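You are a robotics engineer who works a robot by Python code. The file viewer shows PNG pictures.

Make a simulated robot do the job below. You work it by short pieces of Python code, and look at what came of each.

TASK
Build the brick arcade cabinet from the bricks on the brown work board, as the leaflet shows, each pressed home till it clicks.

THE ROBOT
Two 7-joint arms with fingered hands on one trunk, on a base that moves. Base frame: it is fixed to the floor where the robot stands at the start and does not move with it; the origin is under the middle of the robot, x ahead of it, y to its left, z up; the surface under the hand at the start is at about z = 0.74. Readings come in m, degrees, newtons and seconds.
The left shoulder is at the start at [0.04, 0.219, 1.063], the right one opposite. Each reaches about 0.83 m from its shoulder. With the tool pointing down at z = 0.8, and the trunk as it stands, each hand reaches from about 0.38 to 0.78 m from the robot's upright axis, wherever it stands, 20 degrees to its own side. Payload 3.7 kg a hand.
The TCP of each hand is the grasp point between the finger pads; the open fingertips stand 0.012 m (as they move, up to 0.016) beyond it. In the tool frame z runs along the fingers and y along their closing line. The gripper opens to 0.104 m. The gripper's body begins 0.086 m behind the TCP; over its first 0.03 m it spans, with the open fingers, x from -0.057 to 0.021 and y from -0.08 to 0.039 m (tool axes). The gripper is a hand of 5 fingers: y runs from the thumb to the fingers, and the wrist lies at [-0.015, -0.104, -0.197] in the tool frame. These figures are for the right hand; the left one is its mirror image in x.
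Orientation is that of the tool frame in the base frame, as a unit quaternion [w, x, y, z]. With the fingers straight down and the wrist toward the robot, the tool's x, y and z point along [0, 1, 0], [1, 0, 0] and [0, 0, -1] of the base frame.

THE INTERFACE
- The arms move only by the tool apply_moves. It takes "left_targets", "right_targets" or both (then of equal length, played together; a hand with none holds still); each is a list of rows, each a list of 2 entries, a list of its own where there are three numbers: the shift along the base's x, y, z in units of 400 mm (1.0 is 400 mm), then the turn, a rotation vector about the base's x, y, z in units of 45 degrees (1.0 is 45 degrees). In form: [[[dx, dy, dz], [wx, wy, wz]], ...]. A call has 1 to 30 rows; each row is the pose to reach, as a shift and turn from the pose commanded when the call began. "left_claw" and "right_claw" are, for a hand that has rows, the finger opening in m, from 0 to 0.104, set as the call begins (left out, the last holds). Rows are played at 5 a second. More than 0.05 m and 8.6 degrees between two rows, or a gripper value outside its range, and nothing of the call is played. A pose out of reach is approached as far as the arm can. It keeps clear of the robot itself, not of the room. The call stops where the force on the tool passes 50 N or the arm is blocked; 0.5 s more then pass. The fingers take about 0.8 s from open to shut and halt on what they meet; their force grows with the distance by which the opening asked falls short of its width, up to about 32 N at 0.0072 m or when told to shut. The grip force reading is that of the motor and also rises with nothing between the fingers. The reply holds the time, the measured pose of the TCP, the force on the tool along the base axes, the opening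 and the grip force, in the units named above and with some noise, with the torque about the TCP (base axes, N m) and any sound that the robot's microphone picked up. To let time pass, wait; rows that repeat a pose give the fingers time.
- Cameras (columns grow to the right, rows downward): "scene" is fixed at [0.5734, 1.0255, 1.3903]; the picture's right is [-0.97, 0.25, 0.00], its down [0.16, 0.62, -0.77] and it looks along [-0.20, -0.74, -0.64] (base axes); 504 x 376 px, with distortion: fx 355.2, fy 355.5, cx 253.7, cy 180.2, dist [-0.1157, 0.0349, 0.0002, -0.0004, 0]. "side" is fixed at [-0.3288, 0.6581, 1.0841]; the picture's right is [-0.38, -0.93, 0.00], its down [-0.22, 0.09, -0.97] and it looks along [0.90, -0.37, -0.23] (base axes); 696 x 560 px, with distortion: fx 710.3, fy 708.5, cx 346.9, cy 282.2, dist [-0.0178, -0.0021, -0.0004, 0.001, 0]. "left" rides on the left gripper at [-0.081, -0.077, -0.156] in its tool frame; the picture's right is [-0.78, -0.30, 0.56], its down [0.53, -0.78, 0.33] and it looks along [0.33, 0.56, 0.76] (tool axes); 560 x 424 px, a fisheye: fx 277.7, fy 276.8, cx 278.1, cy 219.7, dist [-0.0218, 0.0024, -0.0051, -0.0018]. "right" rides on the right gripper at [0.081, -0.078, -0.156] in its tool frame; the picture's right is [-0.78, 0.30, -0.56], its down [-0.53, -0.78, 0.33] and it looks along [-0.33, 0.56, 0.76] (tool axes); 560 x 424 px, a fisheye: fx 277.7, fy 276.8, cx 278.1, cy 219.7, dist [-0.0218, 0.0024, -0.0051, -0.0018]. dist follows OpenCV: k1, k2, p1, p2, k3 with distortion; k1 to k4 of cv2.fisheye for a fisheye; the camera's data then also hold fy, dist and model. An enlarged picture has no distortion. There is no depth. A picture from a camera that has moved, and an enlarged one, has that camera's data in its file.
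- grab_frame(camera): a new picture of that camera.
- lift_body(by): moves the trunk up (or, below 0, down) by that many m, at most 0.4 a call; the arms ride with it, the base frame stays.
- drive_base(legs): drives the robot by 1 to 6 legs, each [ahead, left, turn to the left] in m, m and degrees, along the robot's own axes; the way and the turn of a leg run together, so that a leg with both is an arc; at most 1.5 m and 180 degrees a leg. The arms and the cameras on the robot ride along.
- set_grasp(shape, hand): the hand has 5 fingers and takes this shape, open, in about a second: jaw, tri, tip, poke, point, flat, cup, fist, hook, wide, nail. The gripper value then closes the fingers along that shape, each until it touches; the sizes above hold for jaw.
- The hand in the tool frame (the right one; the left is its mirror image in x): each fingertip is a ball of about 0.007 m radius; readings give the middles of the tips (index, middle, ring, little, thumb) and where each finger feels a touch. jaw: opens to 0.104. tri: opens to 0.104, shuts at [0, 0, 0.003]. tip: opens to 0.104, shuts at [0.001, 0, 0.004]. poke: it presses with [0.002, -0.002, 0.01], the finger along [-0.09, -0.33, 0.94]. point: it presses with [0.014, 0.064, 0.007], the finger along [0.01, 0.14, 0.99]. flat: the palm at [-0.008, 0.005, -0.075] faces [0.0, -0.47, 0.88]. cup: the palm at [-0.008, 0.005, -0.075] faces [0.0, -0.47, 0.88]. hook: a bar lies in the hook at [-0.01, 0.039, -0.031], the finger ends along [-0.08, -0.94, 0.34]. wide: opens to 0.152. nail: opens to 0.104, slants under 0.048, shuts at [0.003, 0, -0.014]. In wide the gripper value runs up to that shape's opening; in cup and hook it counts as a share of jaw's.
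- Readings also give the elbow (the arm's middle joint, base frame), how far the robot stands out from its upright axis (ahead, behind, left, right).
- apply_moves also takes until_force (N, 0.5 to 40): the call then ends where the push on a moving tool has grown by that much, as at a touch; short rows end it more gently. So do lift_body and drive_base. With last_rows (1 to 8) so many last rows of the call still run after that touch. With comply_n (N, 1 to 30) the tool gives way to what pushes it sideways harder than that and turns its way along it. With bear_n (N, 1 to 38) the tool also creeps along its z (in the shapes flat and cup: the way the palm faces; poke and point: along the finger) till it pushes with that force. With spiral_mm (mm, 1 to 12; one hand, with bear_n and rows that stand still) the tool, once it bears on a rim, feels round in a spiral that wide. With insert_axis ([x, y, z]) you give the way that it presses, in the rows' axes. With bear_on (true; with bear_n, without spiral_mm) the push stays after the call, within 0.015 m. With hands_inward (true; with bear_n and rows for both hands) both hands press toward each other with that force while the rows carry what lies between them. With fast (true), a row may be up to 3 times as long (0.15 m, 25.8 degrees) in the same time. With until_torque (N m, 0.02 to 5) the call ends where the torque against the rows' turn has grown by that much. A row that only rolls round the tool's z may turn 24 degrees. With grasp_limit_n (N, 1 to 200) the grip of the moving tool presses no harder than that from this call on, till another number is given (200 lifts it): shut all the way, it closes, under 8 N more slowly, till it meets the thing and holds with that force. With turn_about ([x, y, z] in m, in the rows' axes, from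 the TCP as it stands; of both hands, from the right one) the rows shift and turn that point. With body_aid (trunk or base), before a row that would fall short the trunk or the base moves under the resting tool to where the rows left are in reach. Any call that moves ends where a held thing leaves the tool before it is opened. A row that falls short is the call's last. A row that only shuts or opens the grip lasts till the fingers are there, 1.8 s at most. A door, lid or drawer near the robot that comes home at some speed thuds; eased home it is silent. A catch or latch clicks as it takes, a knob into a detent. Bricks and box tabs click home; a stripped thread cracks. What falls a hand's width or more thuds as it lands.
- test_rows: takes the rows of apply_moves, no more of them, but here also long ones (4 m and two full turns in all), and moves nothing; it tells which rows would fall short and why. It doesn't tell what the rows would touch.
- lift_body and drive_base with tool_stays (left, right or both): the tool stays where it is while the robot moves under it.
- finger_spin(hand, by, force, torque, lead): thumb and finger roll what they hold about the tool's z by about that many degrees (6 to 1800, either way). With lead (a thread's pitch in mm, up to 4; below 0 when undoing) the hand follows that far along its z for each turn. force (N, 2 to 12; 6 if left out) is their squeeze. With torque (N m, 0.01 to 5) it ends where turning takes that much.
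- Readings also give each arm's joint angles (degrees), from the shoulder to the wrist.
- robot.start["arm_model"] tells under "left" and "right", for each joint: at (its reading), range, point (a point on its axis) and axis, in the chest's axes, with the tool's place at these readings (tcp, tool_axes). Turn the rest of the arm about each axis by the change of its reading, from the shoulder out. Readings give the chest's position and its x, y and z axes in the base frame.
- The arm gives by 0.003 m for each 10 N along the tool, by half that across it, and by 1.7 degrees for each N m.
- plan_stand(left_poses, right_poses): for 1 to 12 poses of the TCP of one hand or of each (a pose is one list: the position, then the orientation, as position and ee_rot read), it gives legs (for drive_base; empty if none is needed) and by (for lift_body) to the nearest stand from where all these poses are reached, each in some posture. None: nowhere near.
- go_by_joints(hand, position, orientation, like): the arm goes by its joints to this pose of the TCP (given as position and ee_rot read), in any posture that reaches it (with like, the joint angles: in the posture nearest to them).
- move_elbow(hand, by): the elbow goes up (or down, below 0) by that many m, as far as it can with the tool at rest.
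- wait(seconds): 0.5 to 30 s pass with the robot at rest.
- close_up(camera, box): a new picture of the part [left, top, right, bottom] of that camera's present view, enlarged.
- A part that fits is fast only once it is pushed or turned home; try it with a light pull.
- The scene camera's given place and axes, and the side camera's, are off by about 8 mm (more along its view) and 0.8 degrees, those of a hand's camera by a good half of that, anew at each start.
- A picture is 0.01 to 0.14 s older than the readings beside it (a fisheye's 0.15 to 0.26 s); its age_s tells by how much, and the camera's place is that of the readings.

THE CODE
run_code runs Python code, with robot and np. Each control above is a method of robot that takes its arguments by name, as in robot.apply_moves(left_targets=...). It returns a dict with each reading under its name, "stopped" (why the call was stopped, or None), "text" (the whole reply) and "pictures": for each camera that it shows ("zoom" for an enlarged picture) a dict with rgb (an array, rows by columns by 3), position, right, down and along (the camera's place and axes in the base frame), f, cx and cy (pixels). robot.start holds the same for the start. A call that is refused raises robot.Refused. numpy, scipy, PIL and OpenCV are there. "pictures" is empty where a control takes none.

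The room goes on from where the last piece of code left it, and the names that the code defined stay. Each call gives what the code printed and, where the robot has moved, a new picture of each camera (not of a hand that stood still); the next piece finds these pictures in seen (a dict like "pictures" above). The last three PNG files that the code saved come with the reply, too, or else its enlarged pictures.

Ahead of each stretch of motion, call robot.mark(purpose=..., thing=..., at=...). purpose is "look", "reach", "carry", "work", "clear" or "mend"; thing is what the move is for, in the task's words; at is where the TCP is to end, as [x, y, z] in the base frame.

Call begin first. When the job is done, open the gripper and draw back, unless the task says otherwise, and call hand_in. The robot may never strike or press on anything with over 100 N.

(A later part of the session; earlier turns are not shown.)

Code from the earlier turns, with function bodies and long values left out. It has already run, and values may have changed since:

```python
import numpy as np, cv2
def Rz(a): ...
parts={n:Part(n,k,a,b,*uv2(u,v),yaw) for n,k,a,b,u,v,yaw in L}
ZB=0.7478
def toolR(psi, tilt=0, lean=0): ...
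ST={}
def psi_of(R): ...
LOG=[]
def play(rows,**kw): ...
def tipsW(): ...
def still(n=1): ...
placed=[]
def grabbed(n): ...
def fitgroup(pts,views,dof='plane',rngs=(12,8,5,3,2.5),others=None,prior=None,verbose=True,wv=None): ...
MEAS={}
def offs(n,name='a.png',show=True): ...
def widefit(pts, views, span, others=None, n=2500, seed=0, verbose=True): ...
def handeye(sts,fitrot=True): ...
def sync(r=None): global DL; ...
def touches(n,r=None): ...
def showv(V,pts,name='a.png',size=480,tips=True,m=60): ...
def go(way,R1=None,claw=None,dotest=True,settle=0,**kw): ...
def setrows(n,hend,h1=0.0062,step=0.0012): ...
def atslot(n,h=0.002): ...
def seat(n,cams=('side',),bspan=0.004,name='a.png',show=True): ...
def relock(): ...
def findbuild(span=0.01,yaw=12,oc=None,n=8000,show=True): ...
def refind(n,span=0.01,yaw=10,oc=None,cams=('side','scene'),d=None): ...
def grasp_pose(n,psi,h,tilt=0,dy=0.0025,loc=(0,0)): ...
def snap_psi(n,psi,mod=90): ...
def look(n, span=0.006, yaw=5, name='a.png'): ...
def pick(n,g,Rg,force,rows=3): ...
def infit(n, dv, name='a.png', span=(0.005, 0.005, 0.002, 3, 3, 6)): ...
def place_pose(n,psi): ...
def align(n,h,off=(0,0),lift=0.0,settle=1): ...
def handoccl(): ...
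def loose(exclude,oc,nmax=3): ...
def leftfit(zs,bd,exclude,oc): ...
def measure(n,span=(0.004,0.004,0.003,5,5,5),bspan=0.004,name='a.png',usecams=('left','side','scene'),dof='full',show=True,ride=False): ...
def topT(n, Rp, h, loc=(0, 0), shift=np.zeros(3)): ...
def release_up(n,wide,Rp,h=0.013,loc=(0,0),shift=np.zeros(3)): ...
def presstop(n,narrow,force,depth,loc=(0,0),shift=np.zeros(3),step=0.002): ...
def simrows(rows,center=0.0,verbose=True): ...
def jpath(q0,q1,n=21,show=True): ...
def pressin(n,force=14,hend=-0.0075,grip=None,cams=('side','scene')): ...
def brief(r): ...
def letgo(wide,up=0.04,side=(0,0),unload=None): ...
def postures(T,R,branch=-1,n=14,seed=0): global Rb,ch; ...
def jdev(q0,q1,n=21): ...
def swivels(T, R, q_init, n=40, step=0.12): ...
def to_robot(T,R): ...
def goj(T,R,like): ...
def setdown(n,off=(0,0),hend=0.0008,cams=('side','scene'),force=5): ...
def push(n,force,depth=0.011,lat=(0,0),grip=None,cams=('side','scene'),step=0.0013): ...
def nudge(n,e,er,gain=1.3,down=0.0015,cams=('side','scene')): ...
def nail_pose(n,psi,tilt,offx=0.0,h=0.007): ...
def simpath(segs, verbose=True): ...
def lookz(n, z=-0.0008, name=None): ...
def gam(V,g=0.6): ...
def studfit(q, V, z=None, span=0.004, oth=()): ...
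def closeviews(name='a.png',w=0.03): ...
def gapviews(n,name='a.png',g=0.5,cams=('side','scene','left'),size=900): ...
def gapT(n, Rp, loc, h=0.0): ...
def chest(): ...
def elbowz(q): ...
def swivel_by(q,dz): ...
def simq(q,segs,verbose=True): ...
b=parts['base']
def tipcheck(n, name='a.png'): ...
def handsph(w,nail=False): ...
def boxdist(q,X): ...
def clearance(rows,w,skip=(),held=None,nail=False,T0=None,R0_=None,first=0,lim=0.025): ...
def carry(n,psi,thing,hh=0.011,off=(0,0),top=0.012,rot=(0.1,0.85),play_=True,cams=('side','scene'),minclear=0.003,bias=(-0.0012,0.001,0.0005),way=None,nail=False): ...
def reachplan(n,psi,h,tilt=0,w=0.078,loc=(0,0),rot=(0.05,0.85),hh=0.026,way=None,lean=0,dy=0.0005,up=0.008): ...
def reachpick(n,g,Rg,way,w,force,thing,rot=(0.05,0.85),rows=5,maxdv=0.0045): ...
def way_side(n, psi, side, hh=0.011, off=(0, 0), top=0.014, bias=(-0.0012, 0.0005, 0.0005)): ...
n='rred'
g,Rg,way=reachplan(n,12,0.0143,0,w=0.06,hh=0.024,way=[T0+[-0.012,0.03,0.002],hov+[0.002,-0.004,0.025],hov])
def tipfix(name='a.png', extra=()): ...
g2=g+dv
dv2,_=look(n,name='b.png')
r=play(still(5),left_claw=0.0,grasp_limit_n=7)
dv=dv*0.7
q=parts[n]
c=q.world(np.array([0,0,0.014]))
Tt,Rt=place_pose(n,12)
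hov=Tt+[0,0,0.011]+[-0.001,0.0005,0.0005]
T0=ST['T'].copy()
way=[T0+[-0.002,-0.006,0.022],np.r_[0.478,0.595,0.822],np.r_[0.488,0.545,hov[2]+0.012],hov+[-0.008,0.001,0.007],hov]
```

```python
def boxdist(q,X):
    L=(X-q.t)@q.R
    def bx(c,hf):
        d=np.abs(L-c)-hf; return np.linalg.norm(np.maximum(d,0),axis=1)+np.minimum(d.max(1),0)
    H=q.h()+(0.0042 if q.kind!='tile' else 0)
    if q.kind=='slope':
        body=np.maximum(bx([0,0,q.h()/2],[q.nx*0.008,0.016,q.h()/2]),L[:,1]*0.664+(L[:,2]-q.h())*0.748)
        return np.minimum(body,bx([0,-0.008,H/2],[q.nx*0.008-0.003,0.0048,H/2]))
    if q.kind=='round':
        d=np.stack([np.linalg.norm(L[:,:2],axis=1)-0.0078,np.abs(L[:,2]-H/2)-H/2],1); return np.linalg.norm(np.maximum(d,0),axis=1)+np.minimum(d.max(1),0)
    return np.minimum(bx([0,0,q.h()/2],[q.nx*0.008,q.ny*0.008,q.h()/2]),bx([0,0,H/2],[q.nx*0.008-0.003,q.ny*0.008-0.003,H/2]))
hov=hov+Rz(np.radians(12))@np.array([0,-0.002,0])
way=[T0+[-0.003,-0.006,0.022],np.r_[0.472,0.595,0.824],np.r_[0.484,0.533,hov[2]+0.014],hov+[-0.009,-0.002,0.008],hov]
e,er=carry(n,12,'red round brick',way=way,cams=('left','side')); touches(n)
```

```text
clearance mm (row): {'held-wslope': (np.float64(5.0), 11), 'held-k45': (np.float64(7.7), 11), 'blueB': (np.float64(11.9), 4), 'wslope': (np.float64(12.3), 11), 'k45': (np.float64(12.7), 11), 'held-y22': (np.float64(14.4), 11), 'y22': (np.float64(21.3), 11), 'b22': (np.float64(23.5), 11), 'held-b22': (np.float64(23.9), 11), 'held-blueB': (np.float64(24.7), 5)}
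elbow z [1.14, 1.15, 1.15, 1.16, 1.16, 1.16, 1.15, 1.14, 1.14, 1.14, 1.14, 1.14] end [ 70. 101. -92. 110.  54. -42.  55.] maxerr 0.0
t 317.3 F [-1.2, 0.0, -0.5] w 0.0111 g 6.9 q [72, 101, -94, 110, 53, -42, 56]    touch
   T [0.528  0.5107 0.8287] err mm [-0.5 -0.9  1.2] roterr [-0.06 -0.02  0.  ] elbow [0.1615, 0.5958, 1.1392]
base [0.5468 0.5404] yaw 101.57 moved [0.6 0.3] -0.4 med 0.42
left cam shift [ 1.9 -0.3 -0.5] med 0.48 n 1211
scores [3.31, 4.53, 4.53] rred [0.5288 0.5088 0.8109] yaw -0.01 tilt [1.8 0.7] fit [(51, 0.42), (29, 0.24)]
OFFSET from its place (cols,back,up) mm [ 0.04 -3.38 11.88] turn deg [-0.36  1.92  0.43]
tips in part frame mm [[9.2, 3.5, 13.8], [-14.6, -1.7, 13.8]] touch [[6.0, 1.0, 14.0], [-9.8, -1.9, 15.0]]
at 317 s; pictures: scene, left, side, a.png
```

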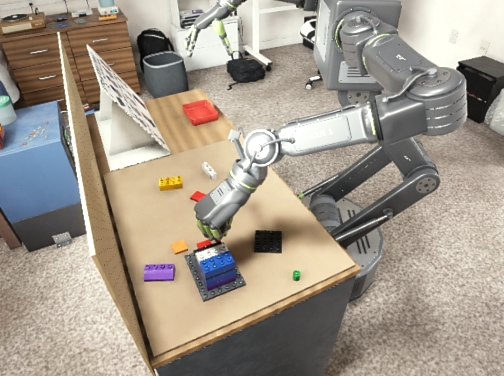

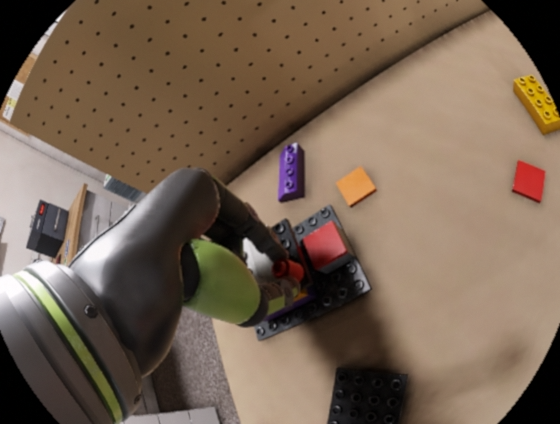

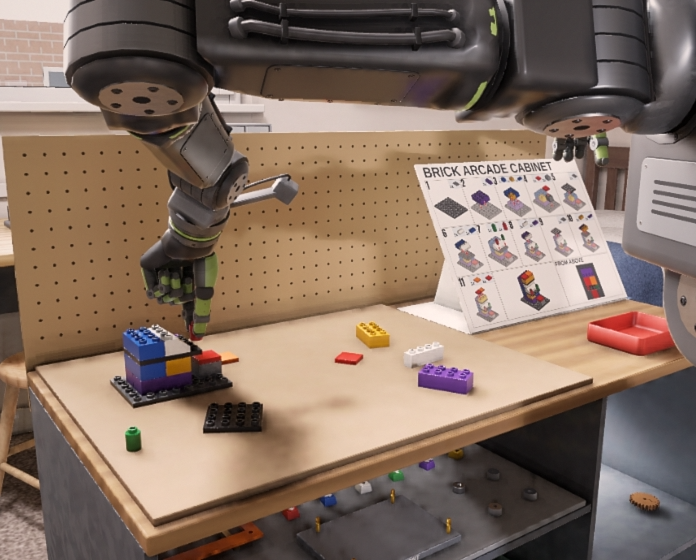

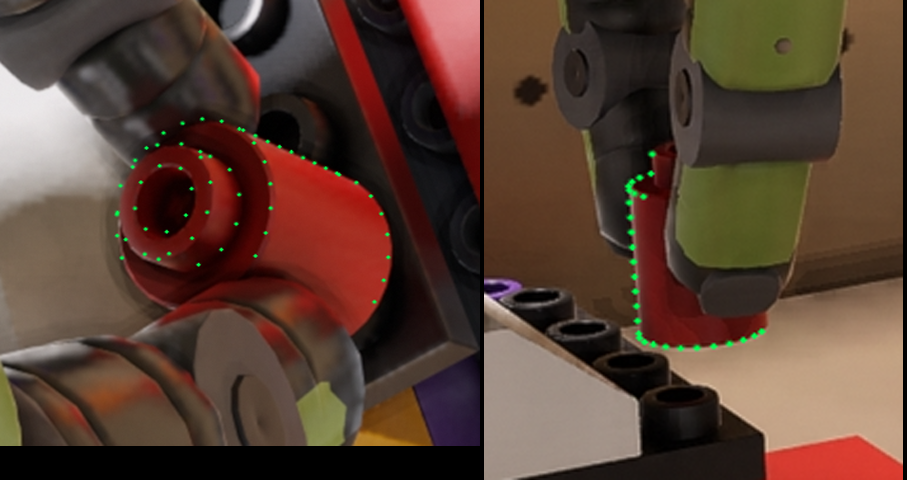

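```python
robot.mark(purpose='work',thing='red round brick onto its stud',at=(ST['T']-[0,0,0.012]).tolist())
e,er=setdown(n,force=3,cams=('left','side')); print(LOG[-1].get('left_touch'))
```

```text
t 319.7 F [0.3, 0.1, 0.2] w 0.0111 g 6.8 q [71, 101, -96, 110, 48, -39, 60] stopped in row 8 (left hand): the force on the tool changed by as much as was asked; the c   touch
TCP from seated pose [ 0.8 -1.2  2.6]
base [0.5467 0.5401] yaw 101.48 moved [-0.1 -0.2] -0.1 med 0.42
left cam shift [ 1.6  0.3 -0.7] med 0.51 n 1123
scores [4.36, 4.31, 4.31] rred [0.5282 0.512  0.8017] yaw -0.50 tilt [ 1.5 -2.2] fit [(45, 0.65), (23, 0.26)]
OFFSET from its place (cols,back,up) mm [0.28 0.04 2.74] turn deg [ 2.48  1.04 -0.01]
tips in part frame mm [[10.8, 3.3, 14.8], [-14.3, -2.3, 13.4]] touch [[6.2, 1.0, 14.1], [-9.4, -2.3, 13.8]]
[[-0.0018, 0.0069, 0.004], None, None, None, [-0.0017, -0.009, 0.0035]]
at 320 s; pictures: scene, left, side, a.png
```

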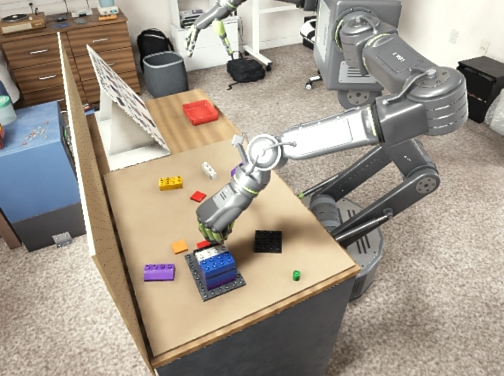

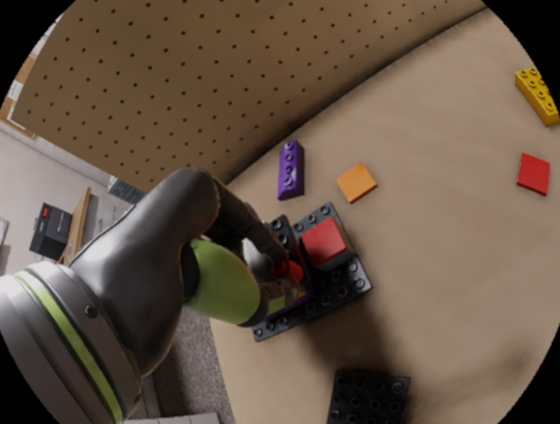

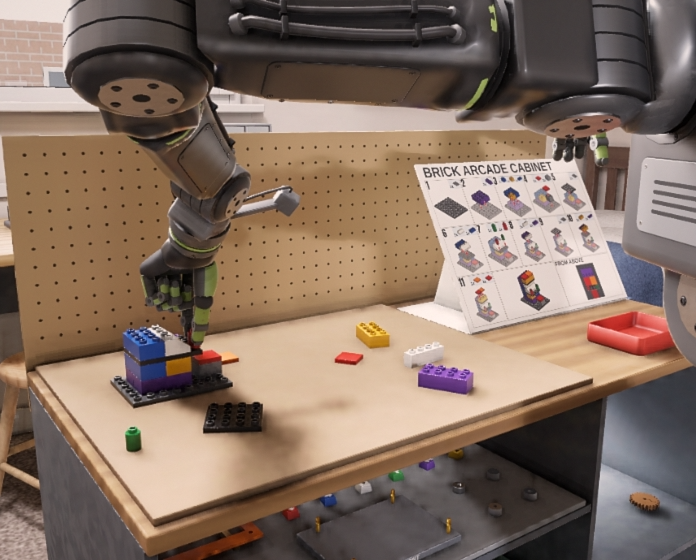

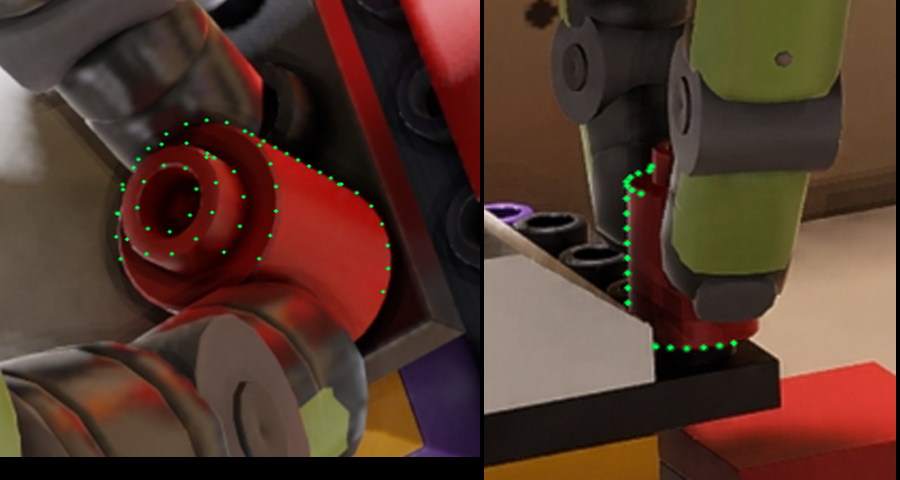

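```python
r=push(n,7,depth=0.009,lat=(0,0.0008),step=0.0012,cams=('left','side')); print(r.get('left_touch'))
```

```text
t 321.8 F [-0.1, 1.0, 1.9] w 0.0104 g 7.3 q [71, 100, -96, 110, 48, -38, 60] stopped in row 8 (left hand): the force on the tool changed by as much as was asked; the c ['heard: click']  touch
base [0.547  0.5401] yaw 101.65 moved [ 0.3 -0.1] 0.2 med 0.42
left cam shift [ 2.3 -0.5 -1.4] med 0.51 n 1139
scores [4.19, 4.19, 4.19] rred [0.5285 0.5118 0.799 ] yaw -0.35 tilt [-0.2  0.2] fit [(51, 0.71), (22, 0.4)]
OFFSET from its place (cols,back,up) mm [0.23 0.06 0.03] turn deg [-0.26 -0.16  0.  ]
tips in part frame mm [[10.3, 3.1, 13.8], [-16.3, -2.1, 14.4]] touch [[5.6, 1.2, 14.1], [-9.1, -1.5, 14.9]]
[[-0.0025, 0.0063, 0.0041], None, None, None, [-0.002, -0.0086, 0.0029]]
at 322 s; pictures: scene, left, side, a.png
```

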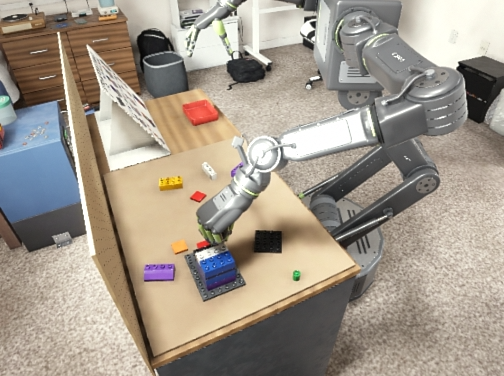

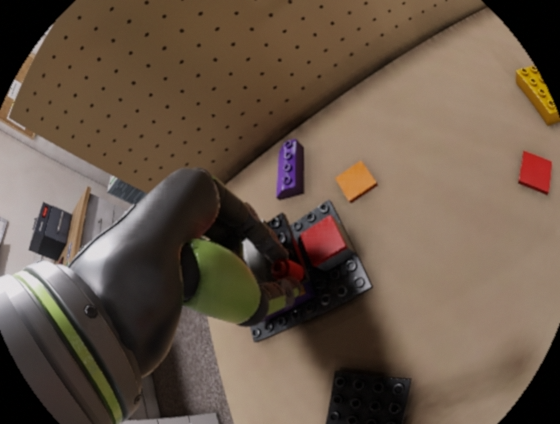

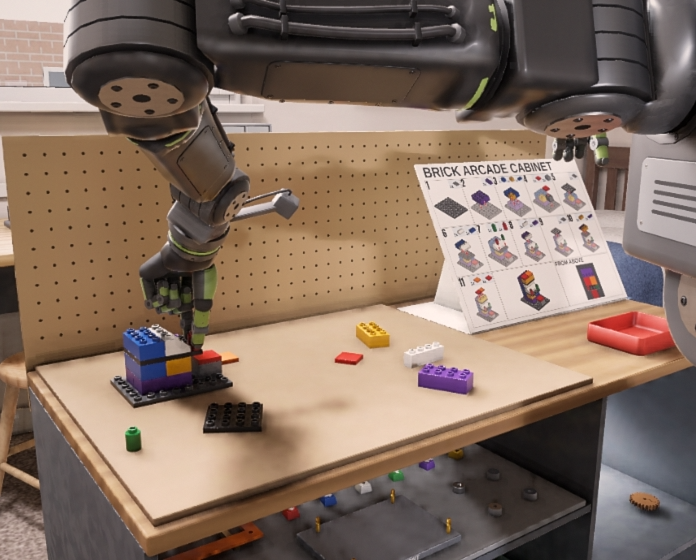

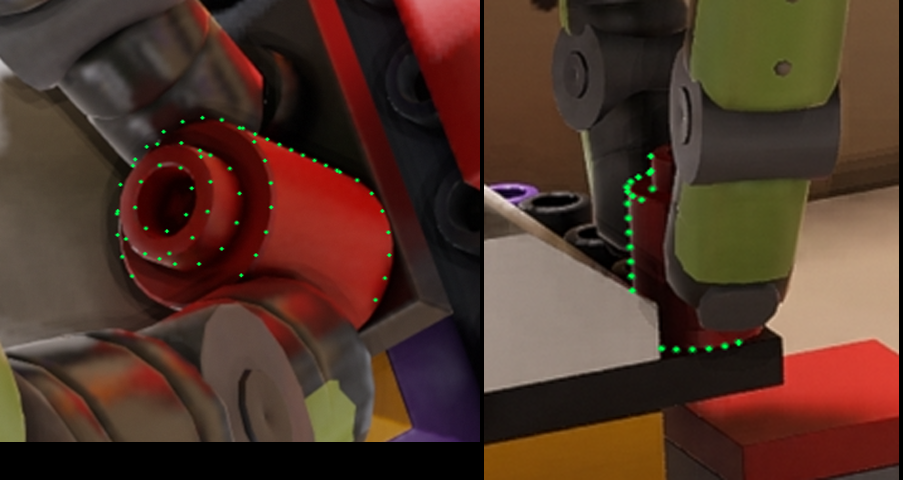

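```python
placed.append(n); relock()
robot.mark(purpose='clear',thing='red round brick',at=(ST['T']+[0,0,0.03]).tolist())
r=letgo(0.029,up=0.028); assert r['left_gripper_force']<1 and 'left_touch' not in r
n='rgreen'; refind(n)
g,Rg,way=reachplan(n,12,0.0143,0,w=0.03,hh=0.024,up=0.002)
robot.mark(purpose='reach',thing='green round brick',at=g.tolist())
r=go(way,Rg,rot=(0.05,0.85),settle=2); print(ST['left_fingertips'])
dv,dyaw=look(n,name='b.png'); tipfix()
```

```text
t 323.3 F [0.2, 0.0, -0.8] w 0.0281 g 0.1 q [71, 103, -92, 112, 53, -42, 55]    
rgreen [0.3794 0.6042 0.7478] yaw 0.00 tilt [0. 0.] fit [(77, 0.43), (83, 0.32)]
   moved [ 0.1 -0. ] 0.0
clearance mm (row): {'wslope': (np.float64(11.6), 2), 'rgreen': (np.float64(13.2), 10), 'rred': (np.float64(13.4), 0), 'blueB': (np.float64(13.9), 2)}
   11 rows; end q [  67.  122. -110.  111.   53.  -16.   44.] elbow [0.05 0.59 1.18] err 0.0 j6 max -16 max step 6.0
   6 rows; end q [  74.  120. -117.  109.   48.  -16.   47.] elbow [0.05 0.59 1.16] err 0.0 j6 max -16 max step 3.0
clearance mm (row): {'rgreen': (np.float64(6.7), 2)}
t 326.7 F [-0.1, -0.1, -0.3] w 0.0281 g 0.0 q [66, 123, -108, 113, 54, -16, 44]    
   T [0.3816 0.6029 0.7917] err mm [ 1.7 -1.4  2.1] roterr [ 0.17 -0.2  -0.18] elbow [0.0509, 0.5851, 1.183]
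[[-0.0005, 0.0223, 0.0034], [0.009, -0.0044, -0.0486], [0.0249, -0.0078, -0.0563], [0.0352, -0.0084, -0.0625], [-0.0001, -0.0233, 0.0032]]
fixed cams: moved [-0.1  0. ] 0.0 med 0.49
hand cam: part seen at [-1.4 -2.6  3.6] 0.0 med 0.83
at 327 s; pictures: scene, left, side, b.png, a.png
```

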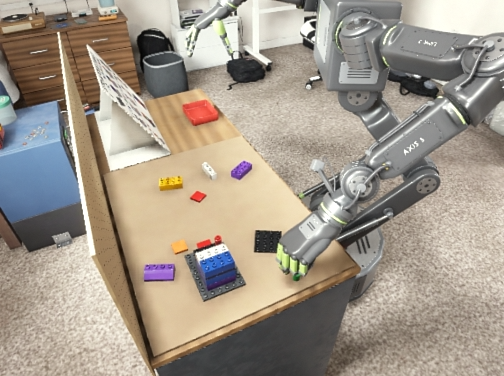

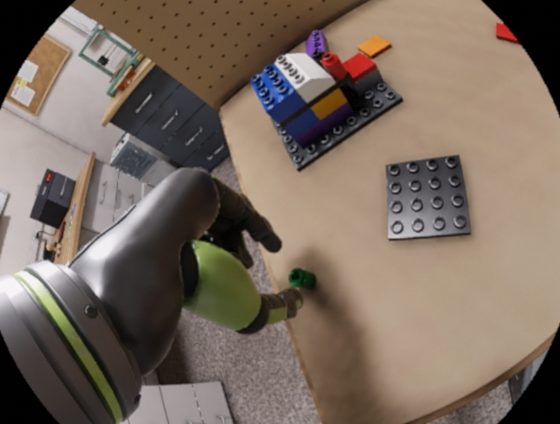

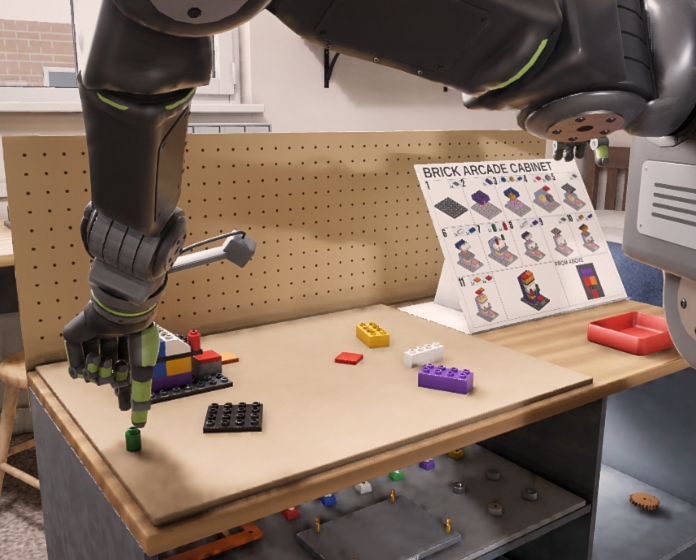

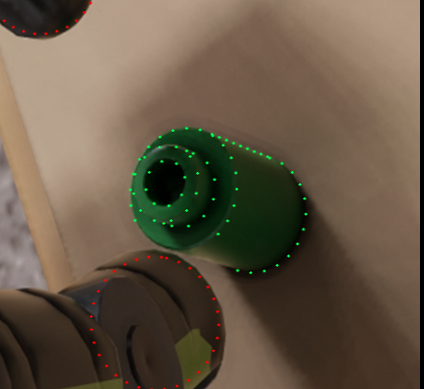

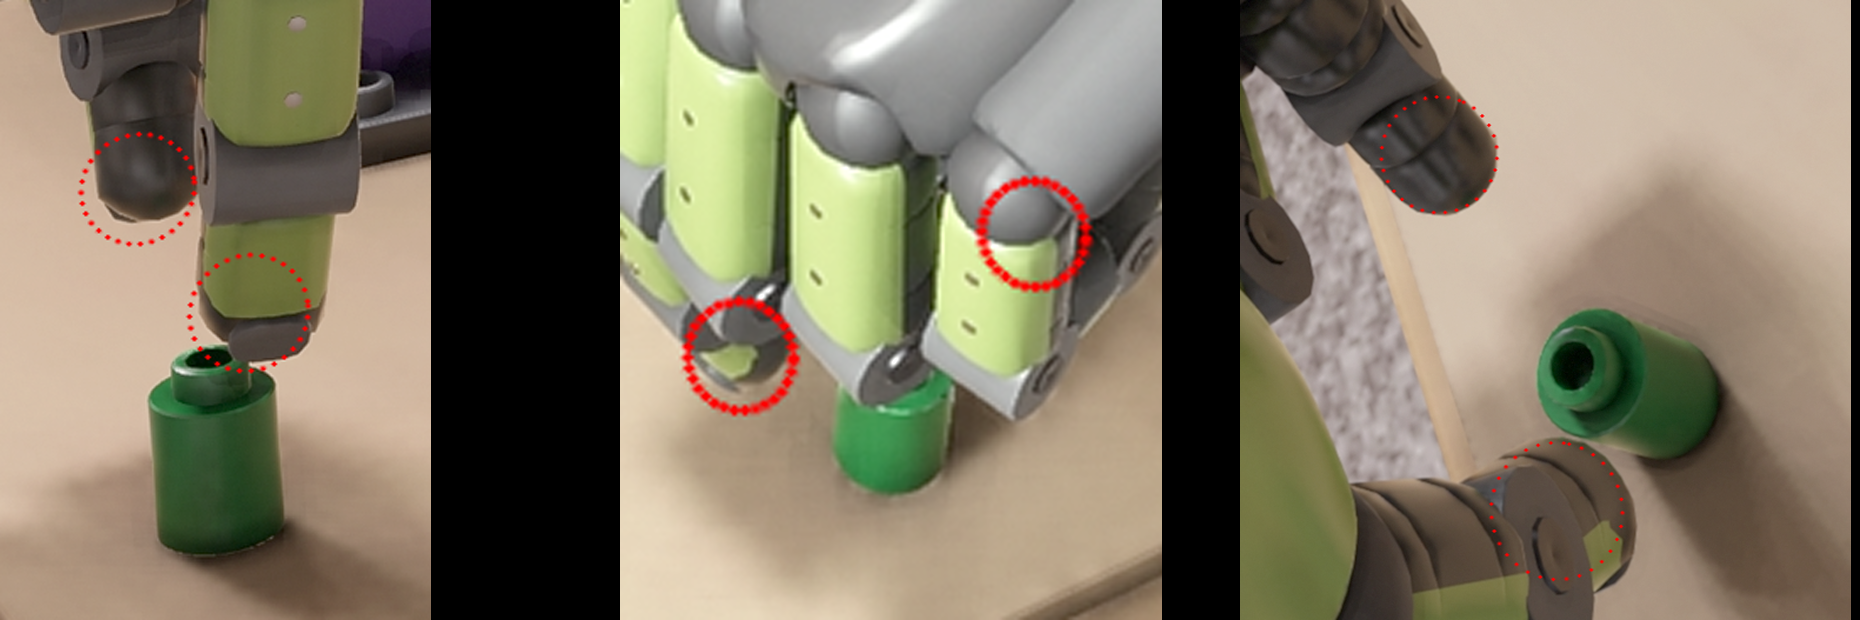

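```python
def flat(dv,n,keep=0.15):
    rr=parts[n].t+[0,0,0.012]-np.asarray(ST['pic']['position']); return dv-rr*(dv[2]/rr[2])*(1-keep)
print(flat(dv,n)*1000); dv=np.array([-0.0003,-0.001,0.0002]); g2=g+dv
r=go([g2+[0,0,0.008],g2],Rg,vmax=0.008)
print('tips from its axis (along,across,up)',((tipsW()[[0,4]]-dv-parts[n].t)@Rz(np.radians(12))*1000).round(1).tolist())
dv2,_=look(n,name='b.png'); print(((tipsW()[[0,4]]-flat(dv2,n)-parts[n].t)@Rz(np.radians(12))*1000).round(1).tolist()); tipfix()
```

```text
[-0.41696627 -1.06541511  0.54128908]
t 327.9 F [-0.3, -0.1, -0.1] w 0.0281 g 0.0 q [73, 121, -116, 110, 49, -15, 47]    
   T [0.3792 0.6033 0.7652] err mm [-0.4 -0.  -0.6] roterr [-0.39 -0.11 -0.05] elbow [0.0485, 0.5887, 1.1621]
tips from its axis (along,across,up) [[22.4, -0.5, 13.8], [-23.2, -0.0, 14.0]]
fixed cams: moved [ 0.7 -0.2] 0.0 med 0.55
hand cam: part seen at [-1.6  0.5 -1.4] 0.0 med 0.72
[[23.9, -1.7, 14.2], [-21.7, -1.2, 14.4]]
at 328 s; pictures: scene, left, side, b.png, a.png
```

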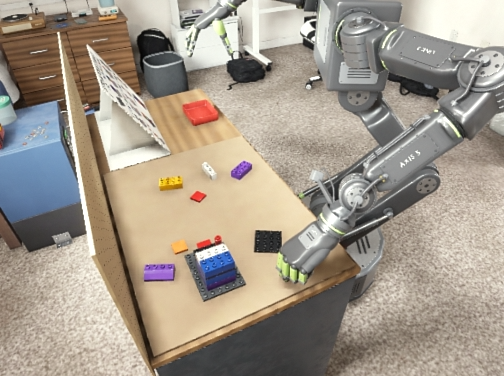

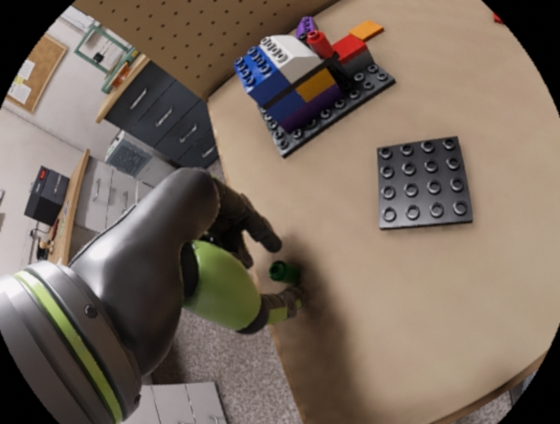

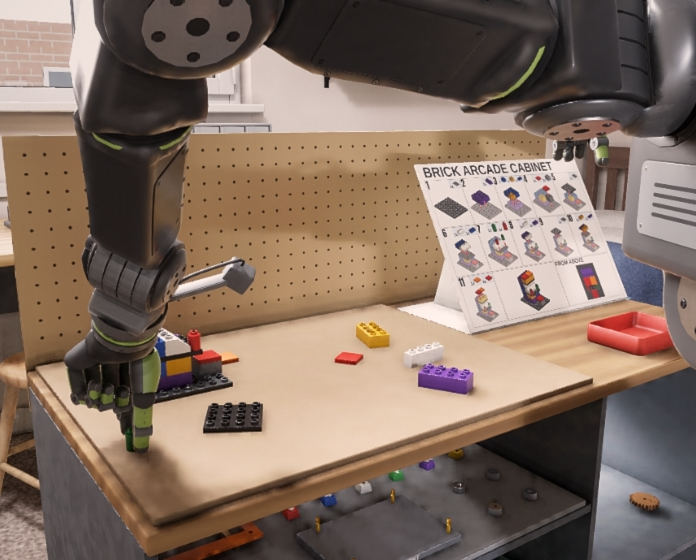

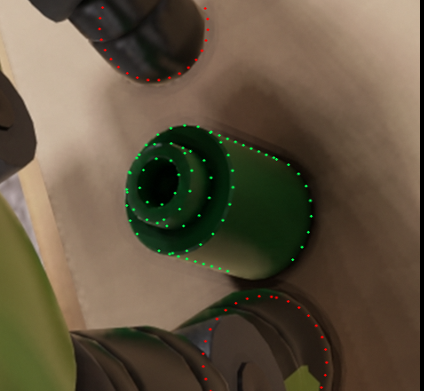

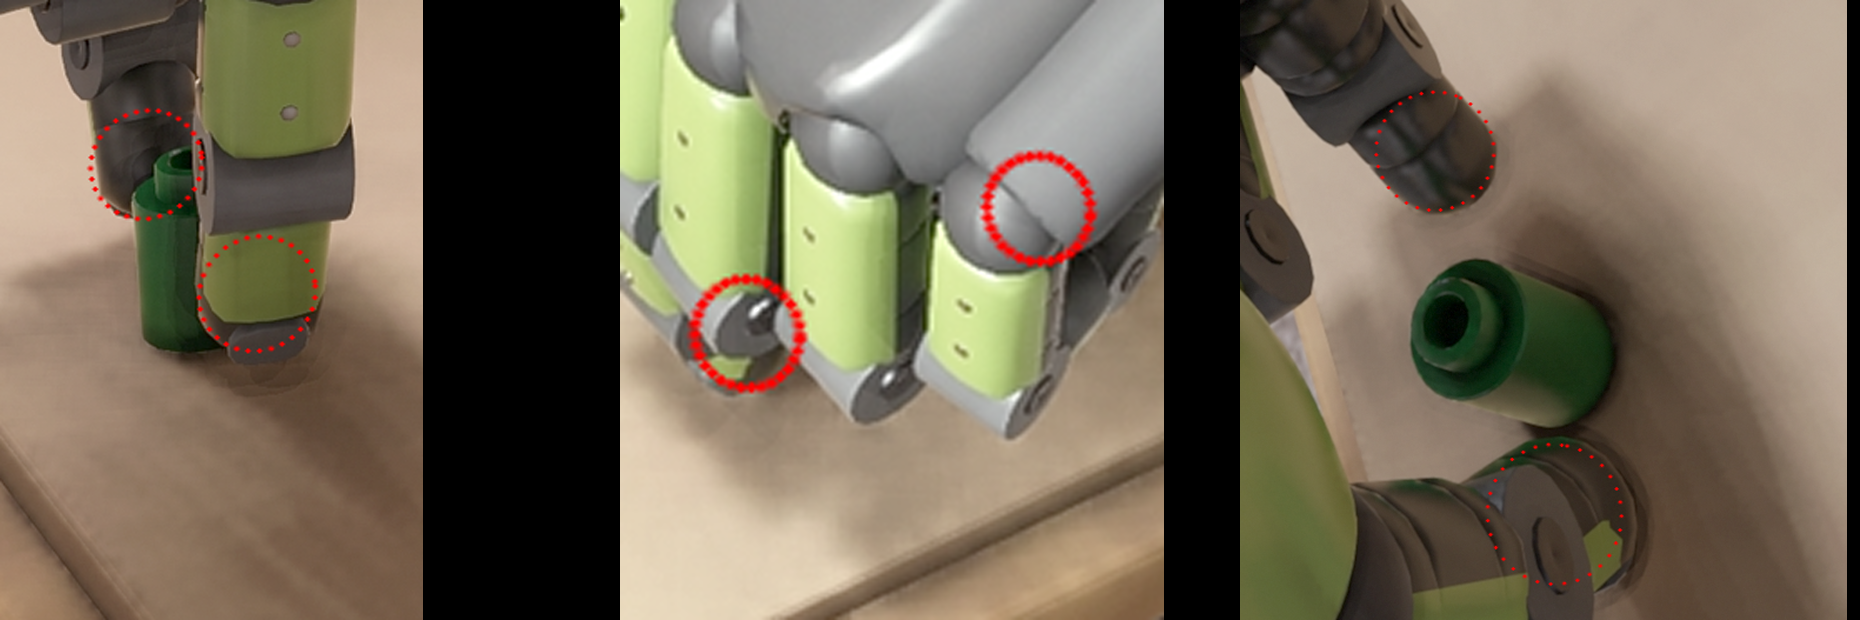

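```python
o=Rz(np.radians(12))@np.array([-0.0005,0.0014,0.0008])
r=play([[(o/0.4).tolist(),[0,0,0]]]*5,left_claw=0.0,grasp_limit_n=7); sync(r); print(r['left_fingertips'][0],r['left_fingertips'][4],r.get('left_touch'))
dv=flat(dv2,n); infit(n,dv); tipfix('b.png')
```

```text
t 329.4 F [0.2, -0.2, -0.6] w 0.0109 g 7.0 q [72, 121, -116, 110, 49, -15, 47]    touch
[-0.0004, 0.0109, 0.0042] [0.0005, -0.0137, 0.0033] [[-0.0012, 0.007, 0.0043], None, None, None, [-0.0009, -0.0086, 0.0032]]
rgreen [0.3765 0.6022 0.7501] yaw 0.04 tilt [-1.3  3.7] fit [(39, 0.9)]
tips in part frame mm [[12.5, 3.2, 10.9], [-11.7, -1.0, 12.1]] touch [[8.9, 1.6, 10.8], [-6.4, -1.4, 12.0]]
at 329 s; pictures: scene, left, side, a.png, b.png
```

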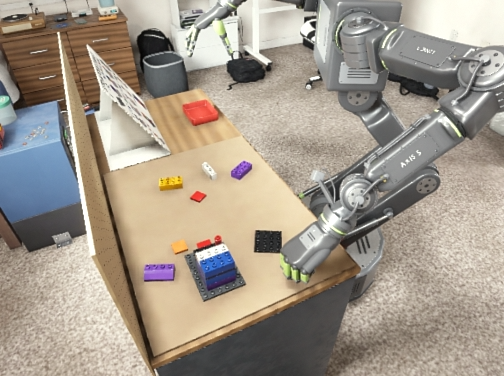

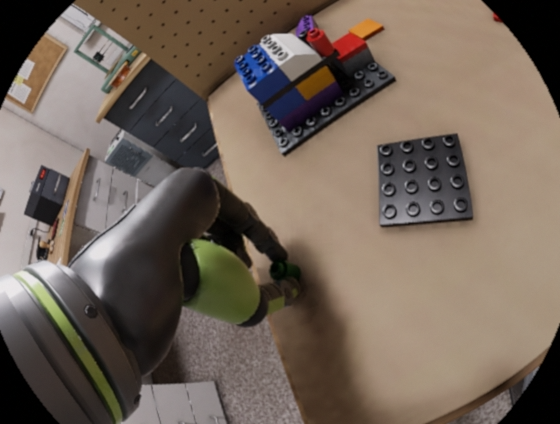

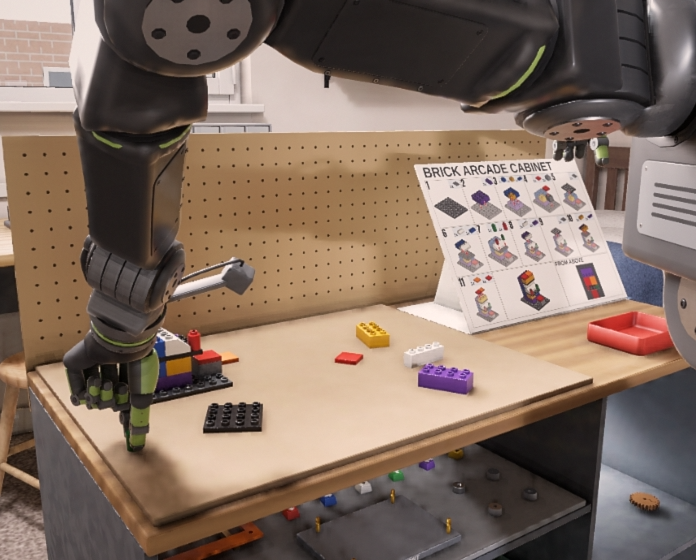

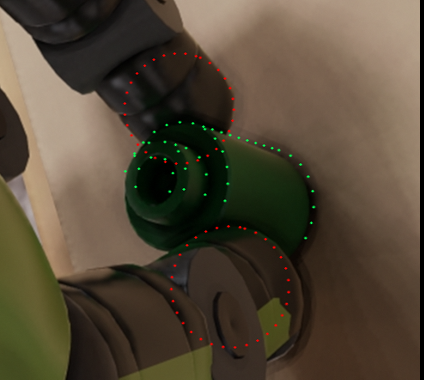

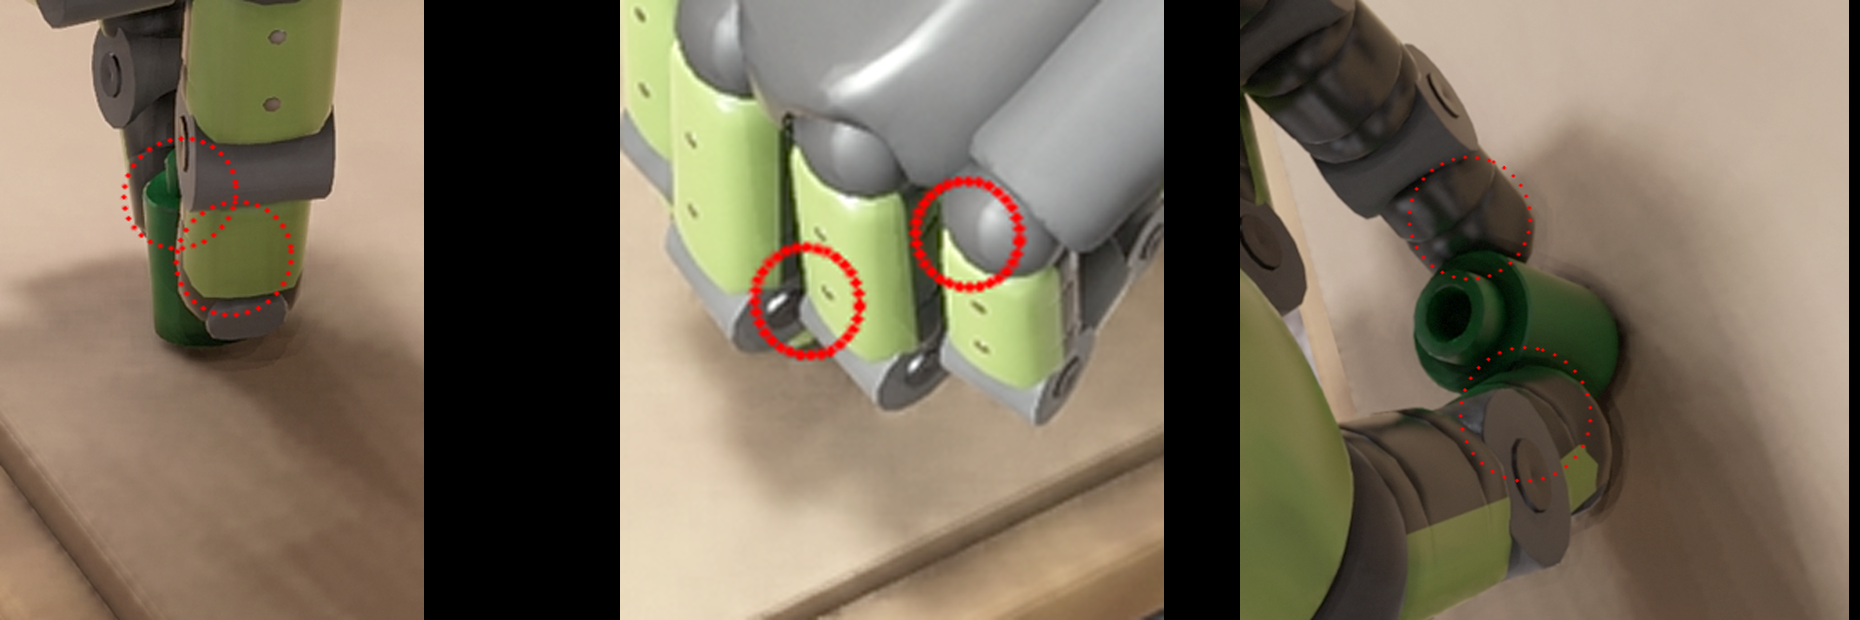

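```python
q=parts[n]; tp=tipsW(); q.R=np.eye(3); q.t=np.r_[((tp[0]+tp[4])/2)[:2],ZB]; grabbed(n)
Tt,Rt=place_pose(n,12); hov=Tt+[0,0,0.011]+[-0.0012,0.0005,0.0005]+Rz(np.radians(12))@np.array([0,-0.001,0]); T0=ST['T'].copy(); print(Tt,psi_of(Rt))
way=[T0+[0.003,-0.003,0.022],np.r_[0.44,0.555,0.828],np.r_[0.52,0.508,0.853],hov+[-0.008,-0.005,0.015],hov]
e,er=carry(n,12,'green round brick',way=way,cams=('left','side')); touches(n)
```

```text
[0.57671184 0.52164839 0.81642187] 11.554785064356167
clearance mm (row): {'held-wslope': (np.float64(4.3), 13), 'held-k45': (np.float64(7.7), 13), 'held-rred': (np.float64(11.4), 8), 'wslope': (np.float64(12.7), 13), 'k45': (np.float64(14.1), 13), 'held-b22': (np.float64(14.2), 13), 'rred': (np.float64(15.9), 8), 'b22': (np.float64(22.6), 13), 'held-y22': (np.float64(24.2), 13)}
elbow z [1.17, 1.18, 1.18, 1.18, 1.17, 1.16, 1.15, 1.14, 1.13, 1.13, 1.13, 1.13, 1.13, 1.13] end [ 69.  94. -88.  99.  60. -41.  48.] maxerr 0.0
t 333.5 F [0.2, 0.6, 0.3] w 0.0103 g 7.0 q [69, 94, -88, 99, 60, -41, 48]    touch
   T [0.5757 0.5231 0.8274] err mm [-0.1  1.9 -0.5] roterr [-0.03  0.03  0.34] elbow [0.2008, 0.5909, 1.1261]
base [0.5469 0.5401] yaw 101.60 moved [-0.1  0. ] -0.1 med 0.41
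left cam shift [ 2.3 -2.7 -0.4] med 0.47 n 1608
scores [2.58, 3.57, 3.55] rgreen [0.5768 0.5207 0.8099] yaw -0.01 tilt [ 0.  -0.6] fit [(55, 0.48), (8, 0.92)]
OFFSET from its place (cols,back,up) mm [ 1.47 -1.   10.93] turn deg [ 0.55 -0.11  0.4 ]
tips in part frame mm [[9.6, 4.3, 13.2], [-14.7, 0.2, 14.2]] touch [[6.0, 2.4, 13.5], [-10.0, 0.3, 14.4]]
at 333 s; pictures: scene, left, side, a.png
```

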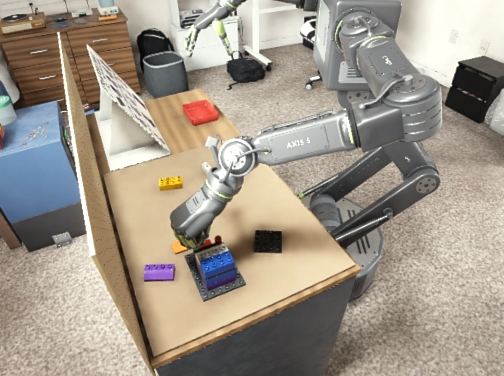

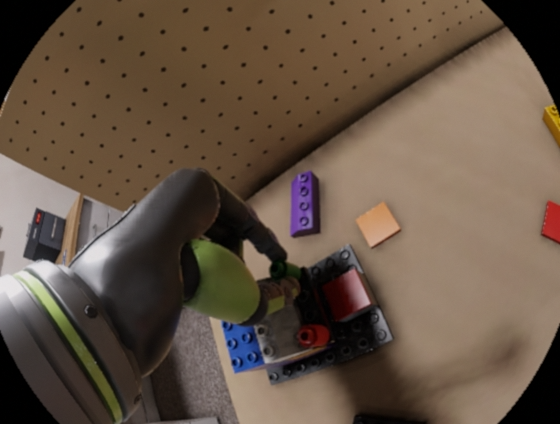

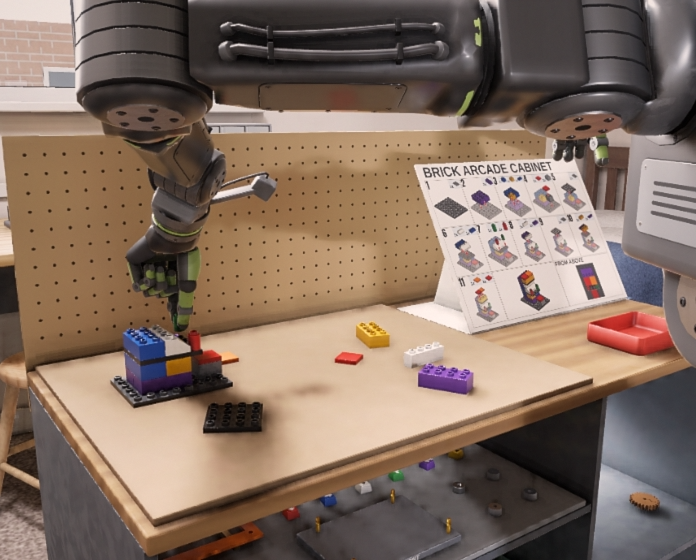

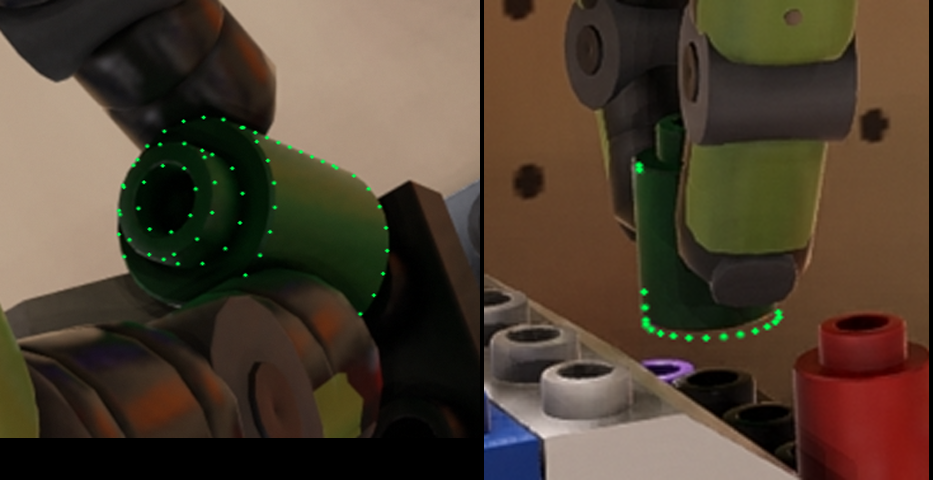

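```python
def refit(n,shift=(0.0023,-0.0027,-0.0004),cams=('left','side','scene'),span=(0.002,0.002,0.002,3,3,0)):
    keep=ST['T'].copy(); ST['T']=keep+shift; oc2=handoccl(); ST['T']=keep
    V=gam([(MEAS['V'][c][0],MEAS['V'][c][1],MEAS['oc'] if c=='left' else oc2) for c in cams],0.7); q=parts[n]
    widefit([q],V,span,n=4000,verbose=False); fitgroup([q],V,'full',rngs=(4,3,2.5),prior=[0.003]*3+[0.05]*3)
    showv(V,[q],'a.png',tips=False,size=560); return offs(n,show=False)
e,er=refit(n)
```

```text
rgreen [0.5768 0.5207 0.8099] yaw -0.01 tilt [ 0.1 -0.5] fit [(61, 0.61), (15, 0.33), (16, 0.67)]
OFFSET from its place (cols,back,up) mm [ 1.44 -1.   10.93] turn deg [0.55 0.02 0.4 ]
at 333 s; pictures: a.png
```

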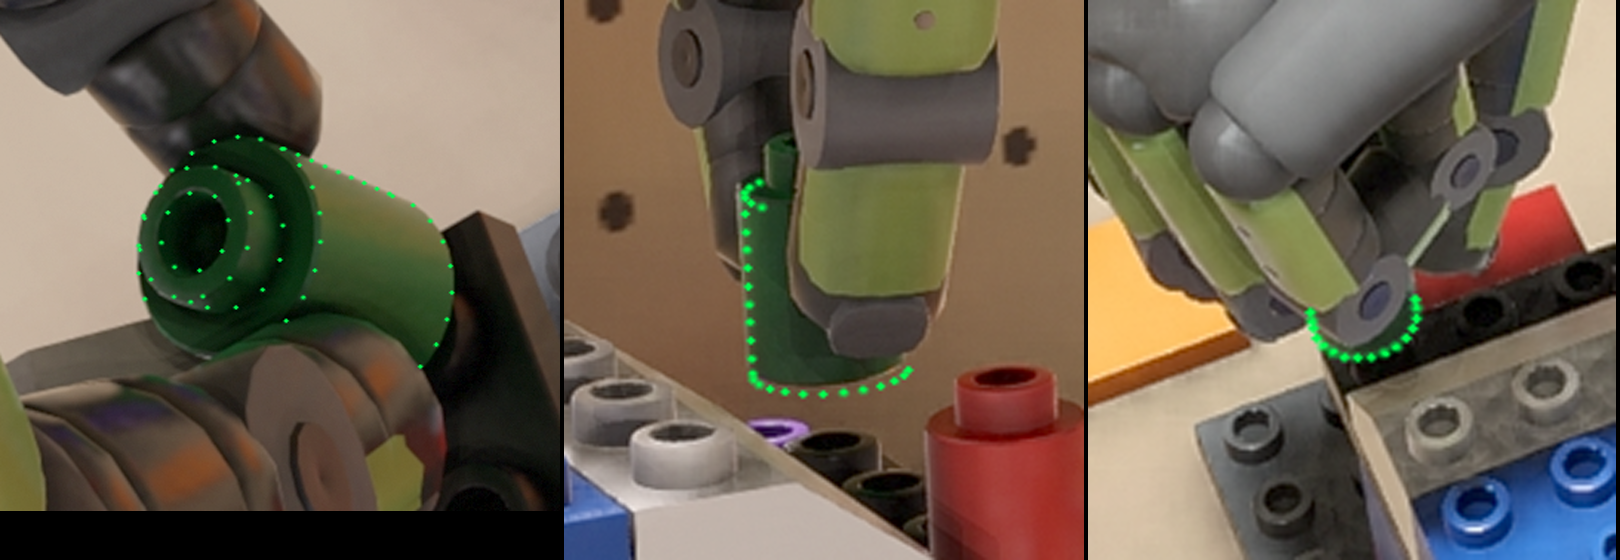

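```python
Rm=b.R@Rz(-np.pi/2); q=parts[n]; q.t=q.t+Rm@np.array([-0.0002,0.0003,0.0008]); q.R=Rz(np.radians(q.yaw))
robot.mark(purpose='work',thing='green round brick onto its stud',at=(ST['T']-[0,0,0.012]).tolist())
e,er=setdown(n,force=3,cams=('left','side')); print(LOG[-1].get('left_touch')); e,er=refit(n)
```

```text
t 335.3 F [-0.3, -0.2, 3.0] w 0.0103 g 6.8 q [68, 93, -89, 98, 59, -40, 49]    touch
TCP from seated pose [ 1.7 -0.9  1.5]
base [0.5469 0.54  ] yaw 101.58 moved [ 0.1 -0.1] -0.0 med 0.42
left cam shift [ 0.7 -1.6  1.4] med 0.44 n 1566
scores [4.25, 4.26, 4.27] rgreen [0.575  0.5208 0.8029] yaw -0.40 tilt [ 0.5 -1.3] fit [(54, 0.67), (5, 0.45)]
OFFSET from its place (cols,back,up) mm [-0.36 -0.4   3.92] turn deg [1.37 0.27 0.01]
tips in part frame mm [[11.7, 3.8, 10.1], [-12.6, -0.3, 10.9]] touch [[7.8, 2.0, 10.2], [-7.4, 0.5, 11.2]]
[[-0.0014, 0.0067, 0.0041], None, None, None, [0.0002, -0.0085, 0.003]]
rgreen [0.575  0.5208 0.8027] yaw -0.41 tilt [ 0.9 -0.9] fit [(53, 0.85), (18, 0.43), (9, 0.62)]
OFFSET from its place (cols,back,up) mm [-0.37 -0.41  3.67] turn deg [1.03 0.7  0.01]
at 335 s; pictures: scene, left, side, a.png
```

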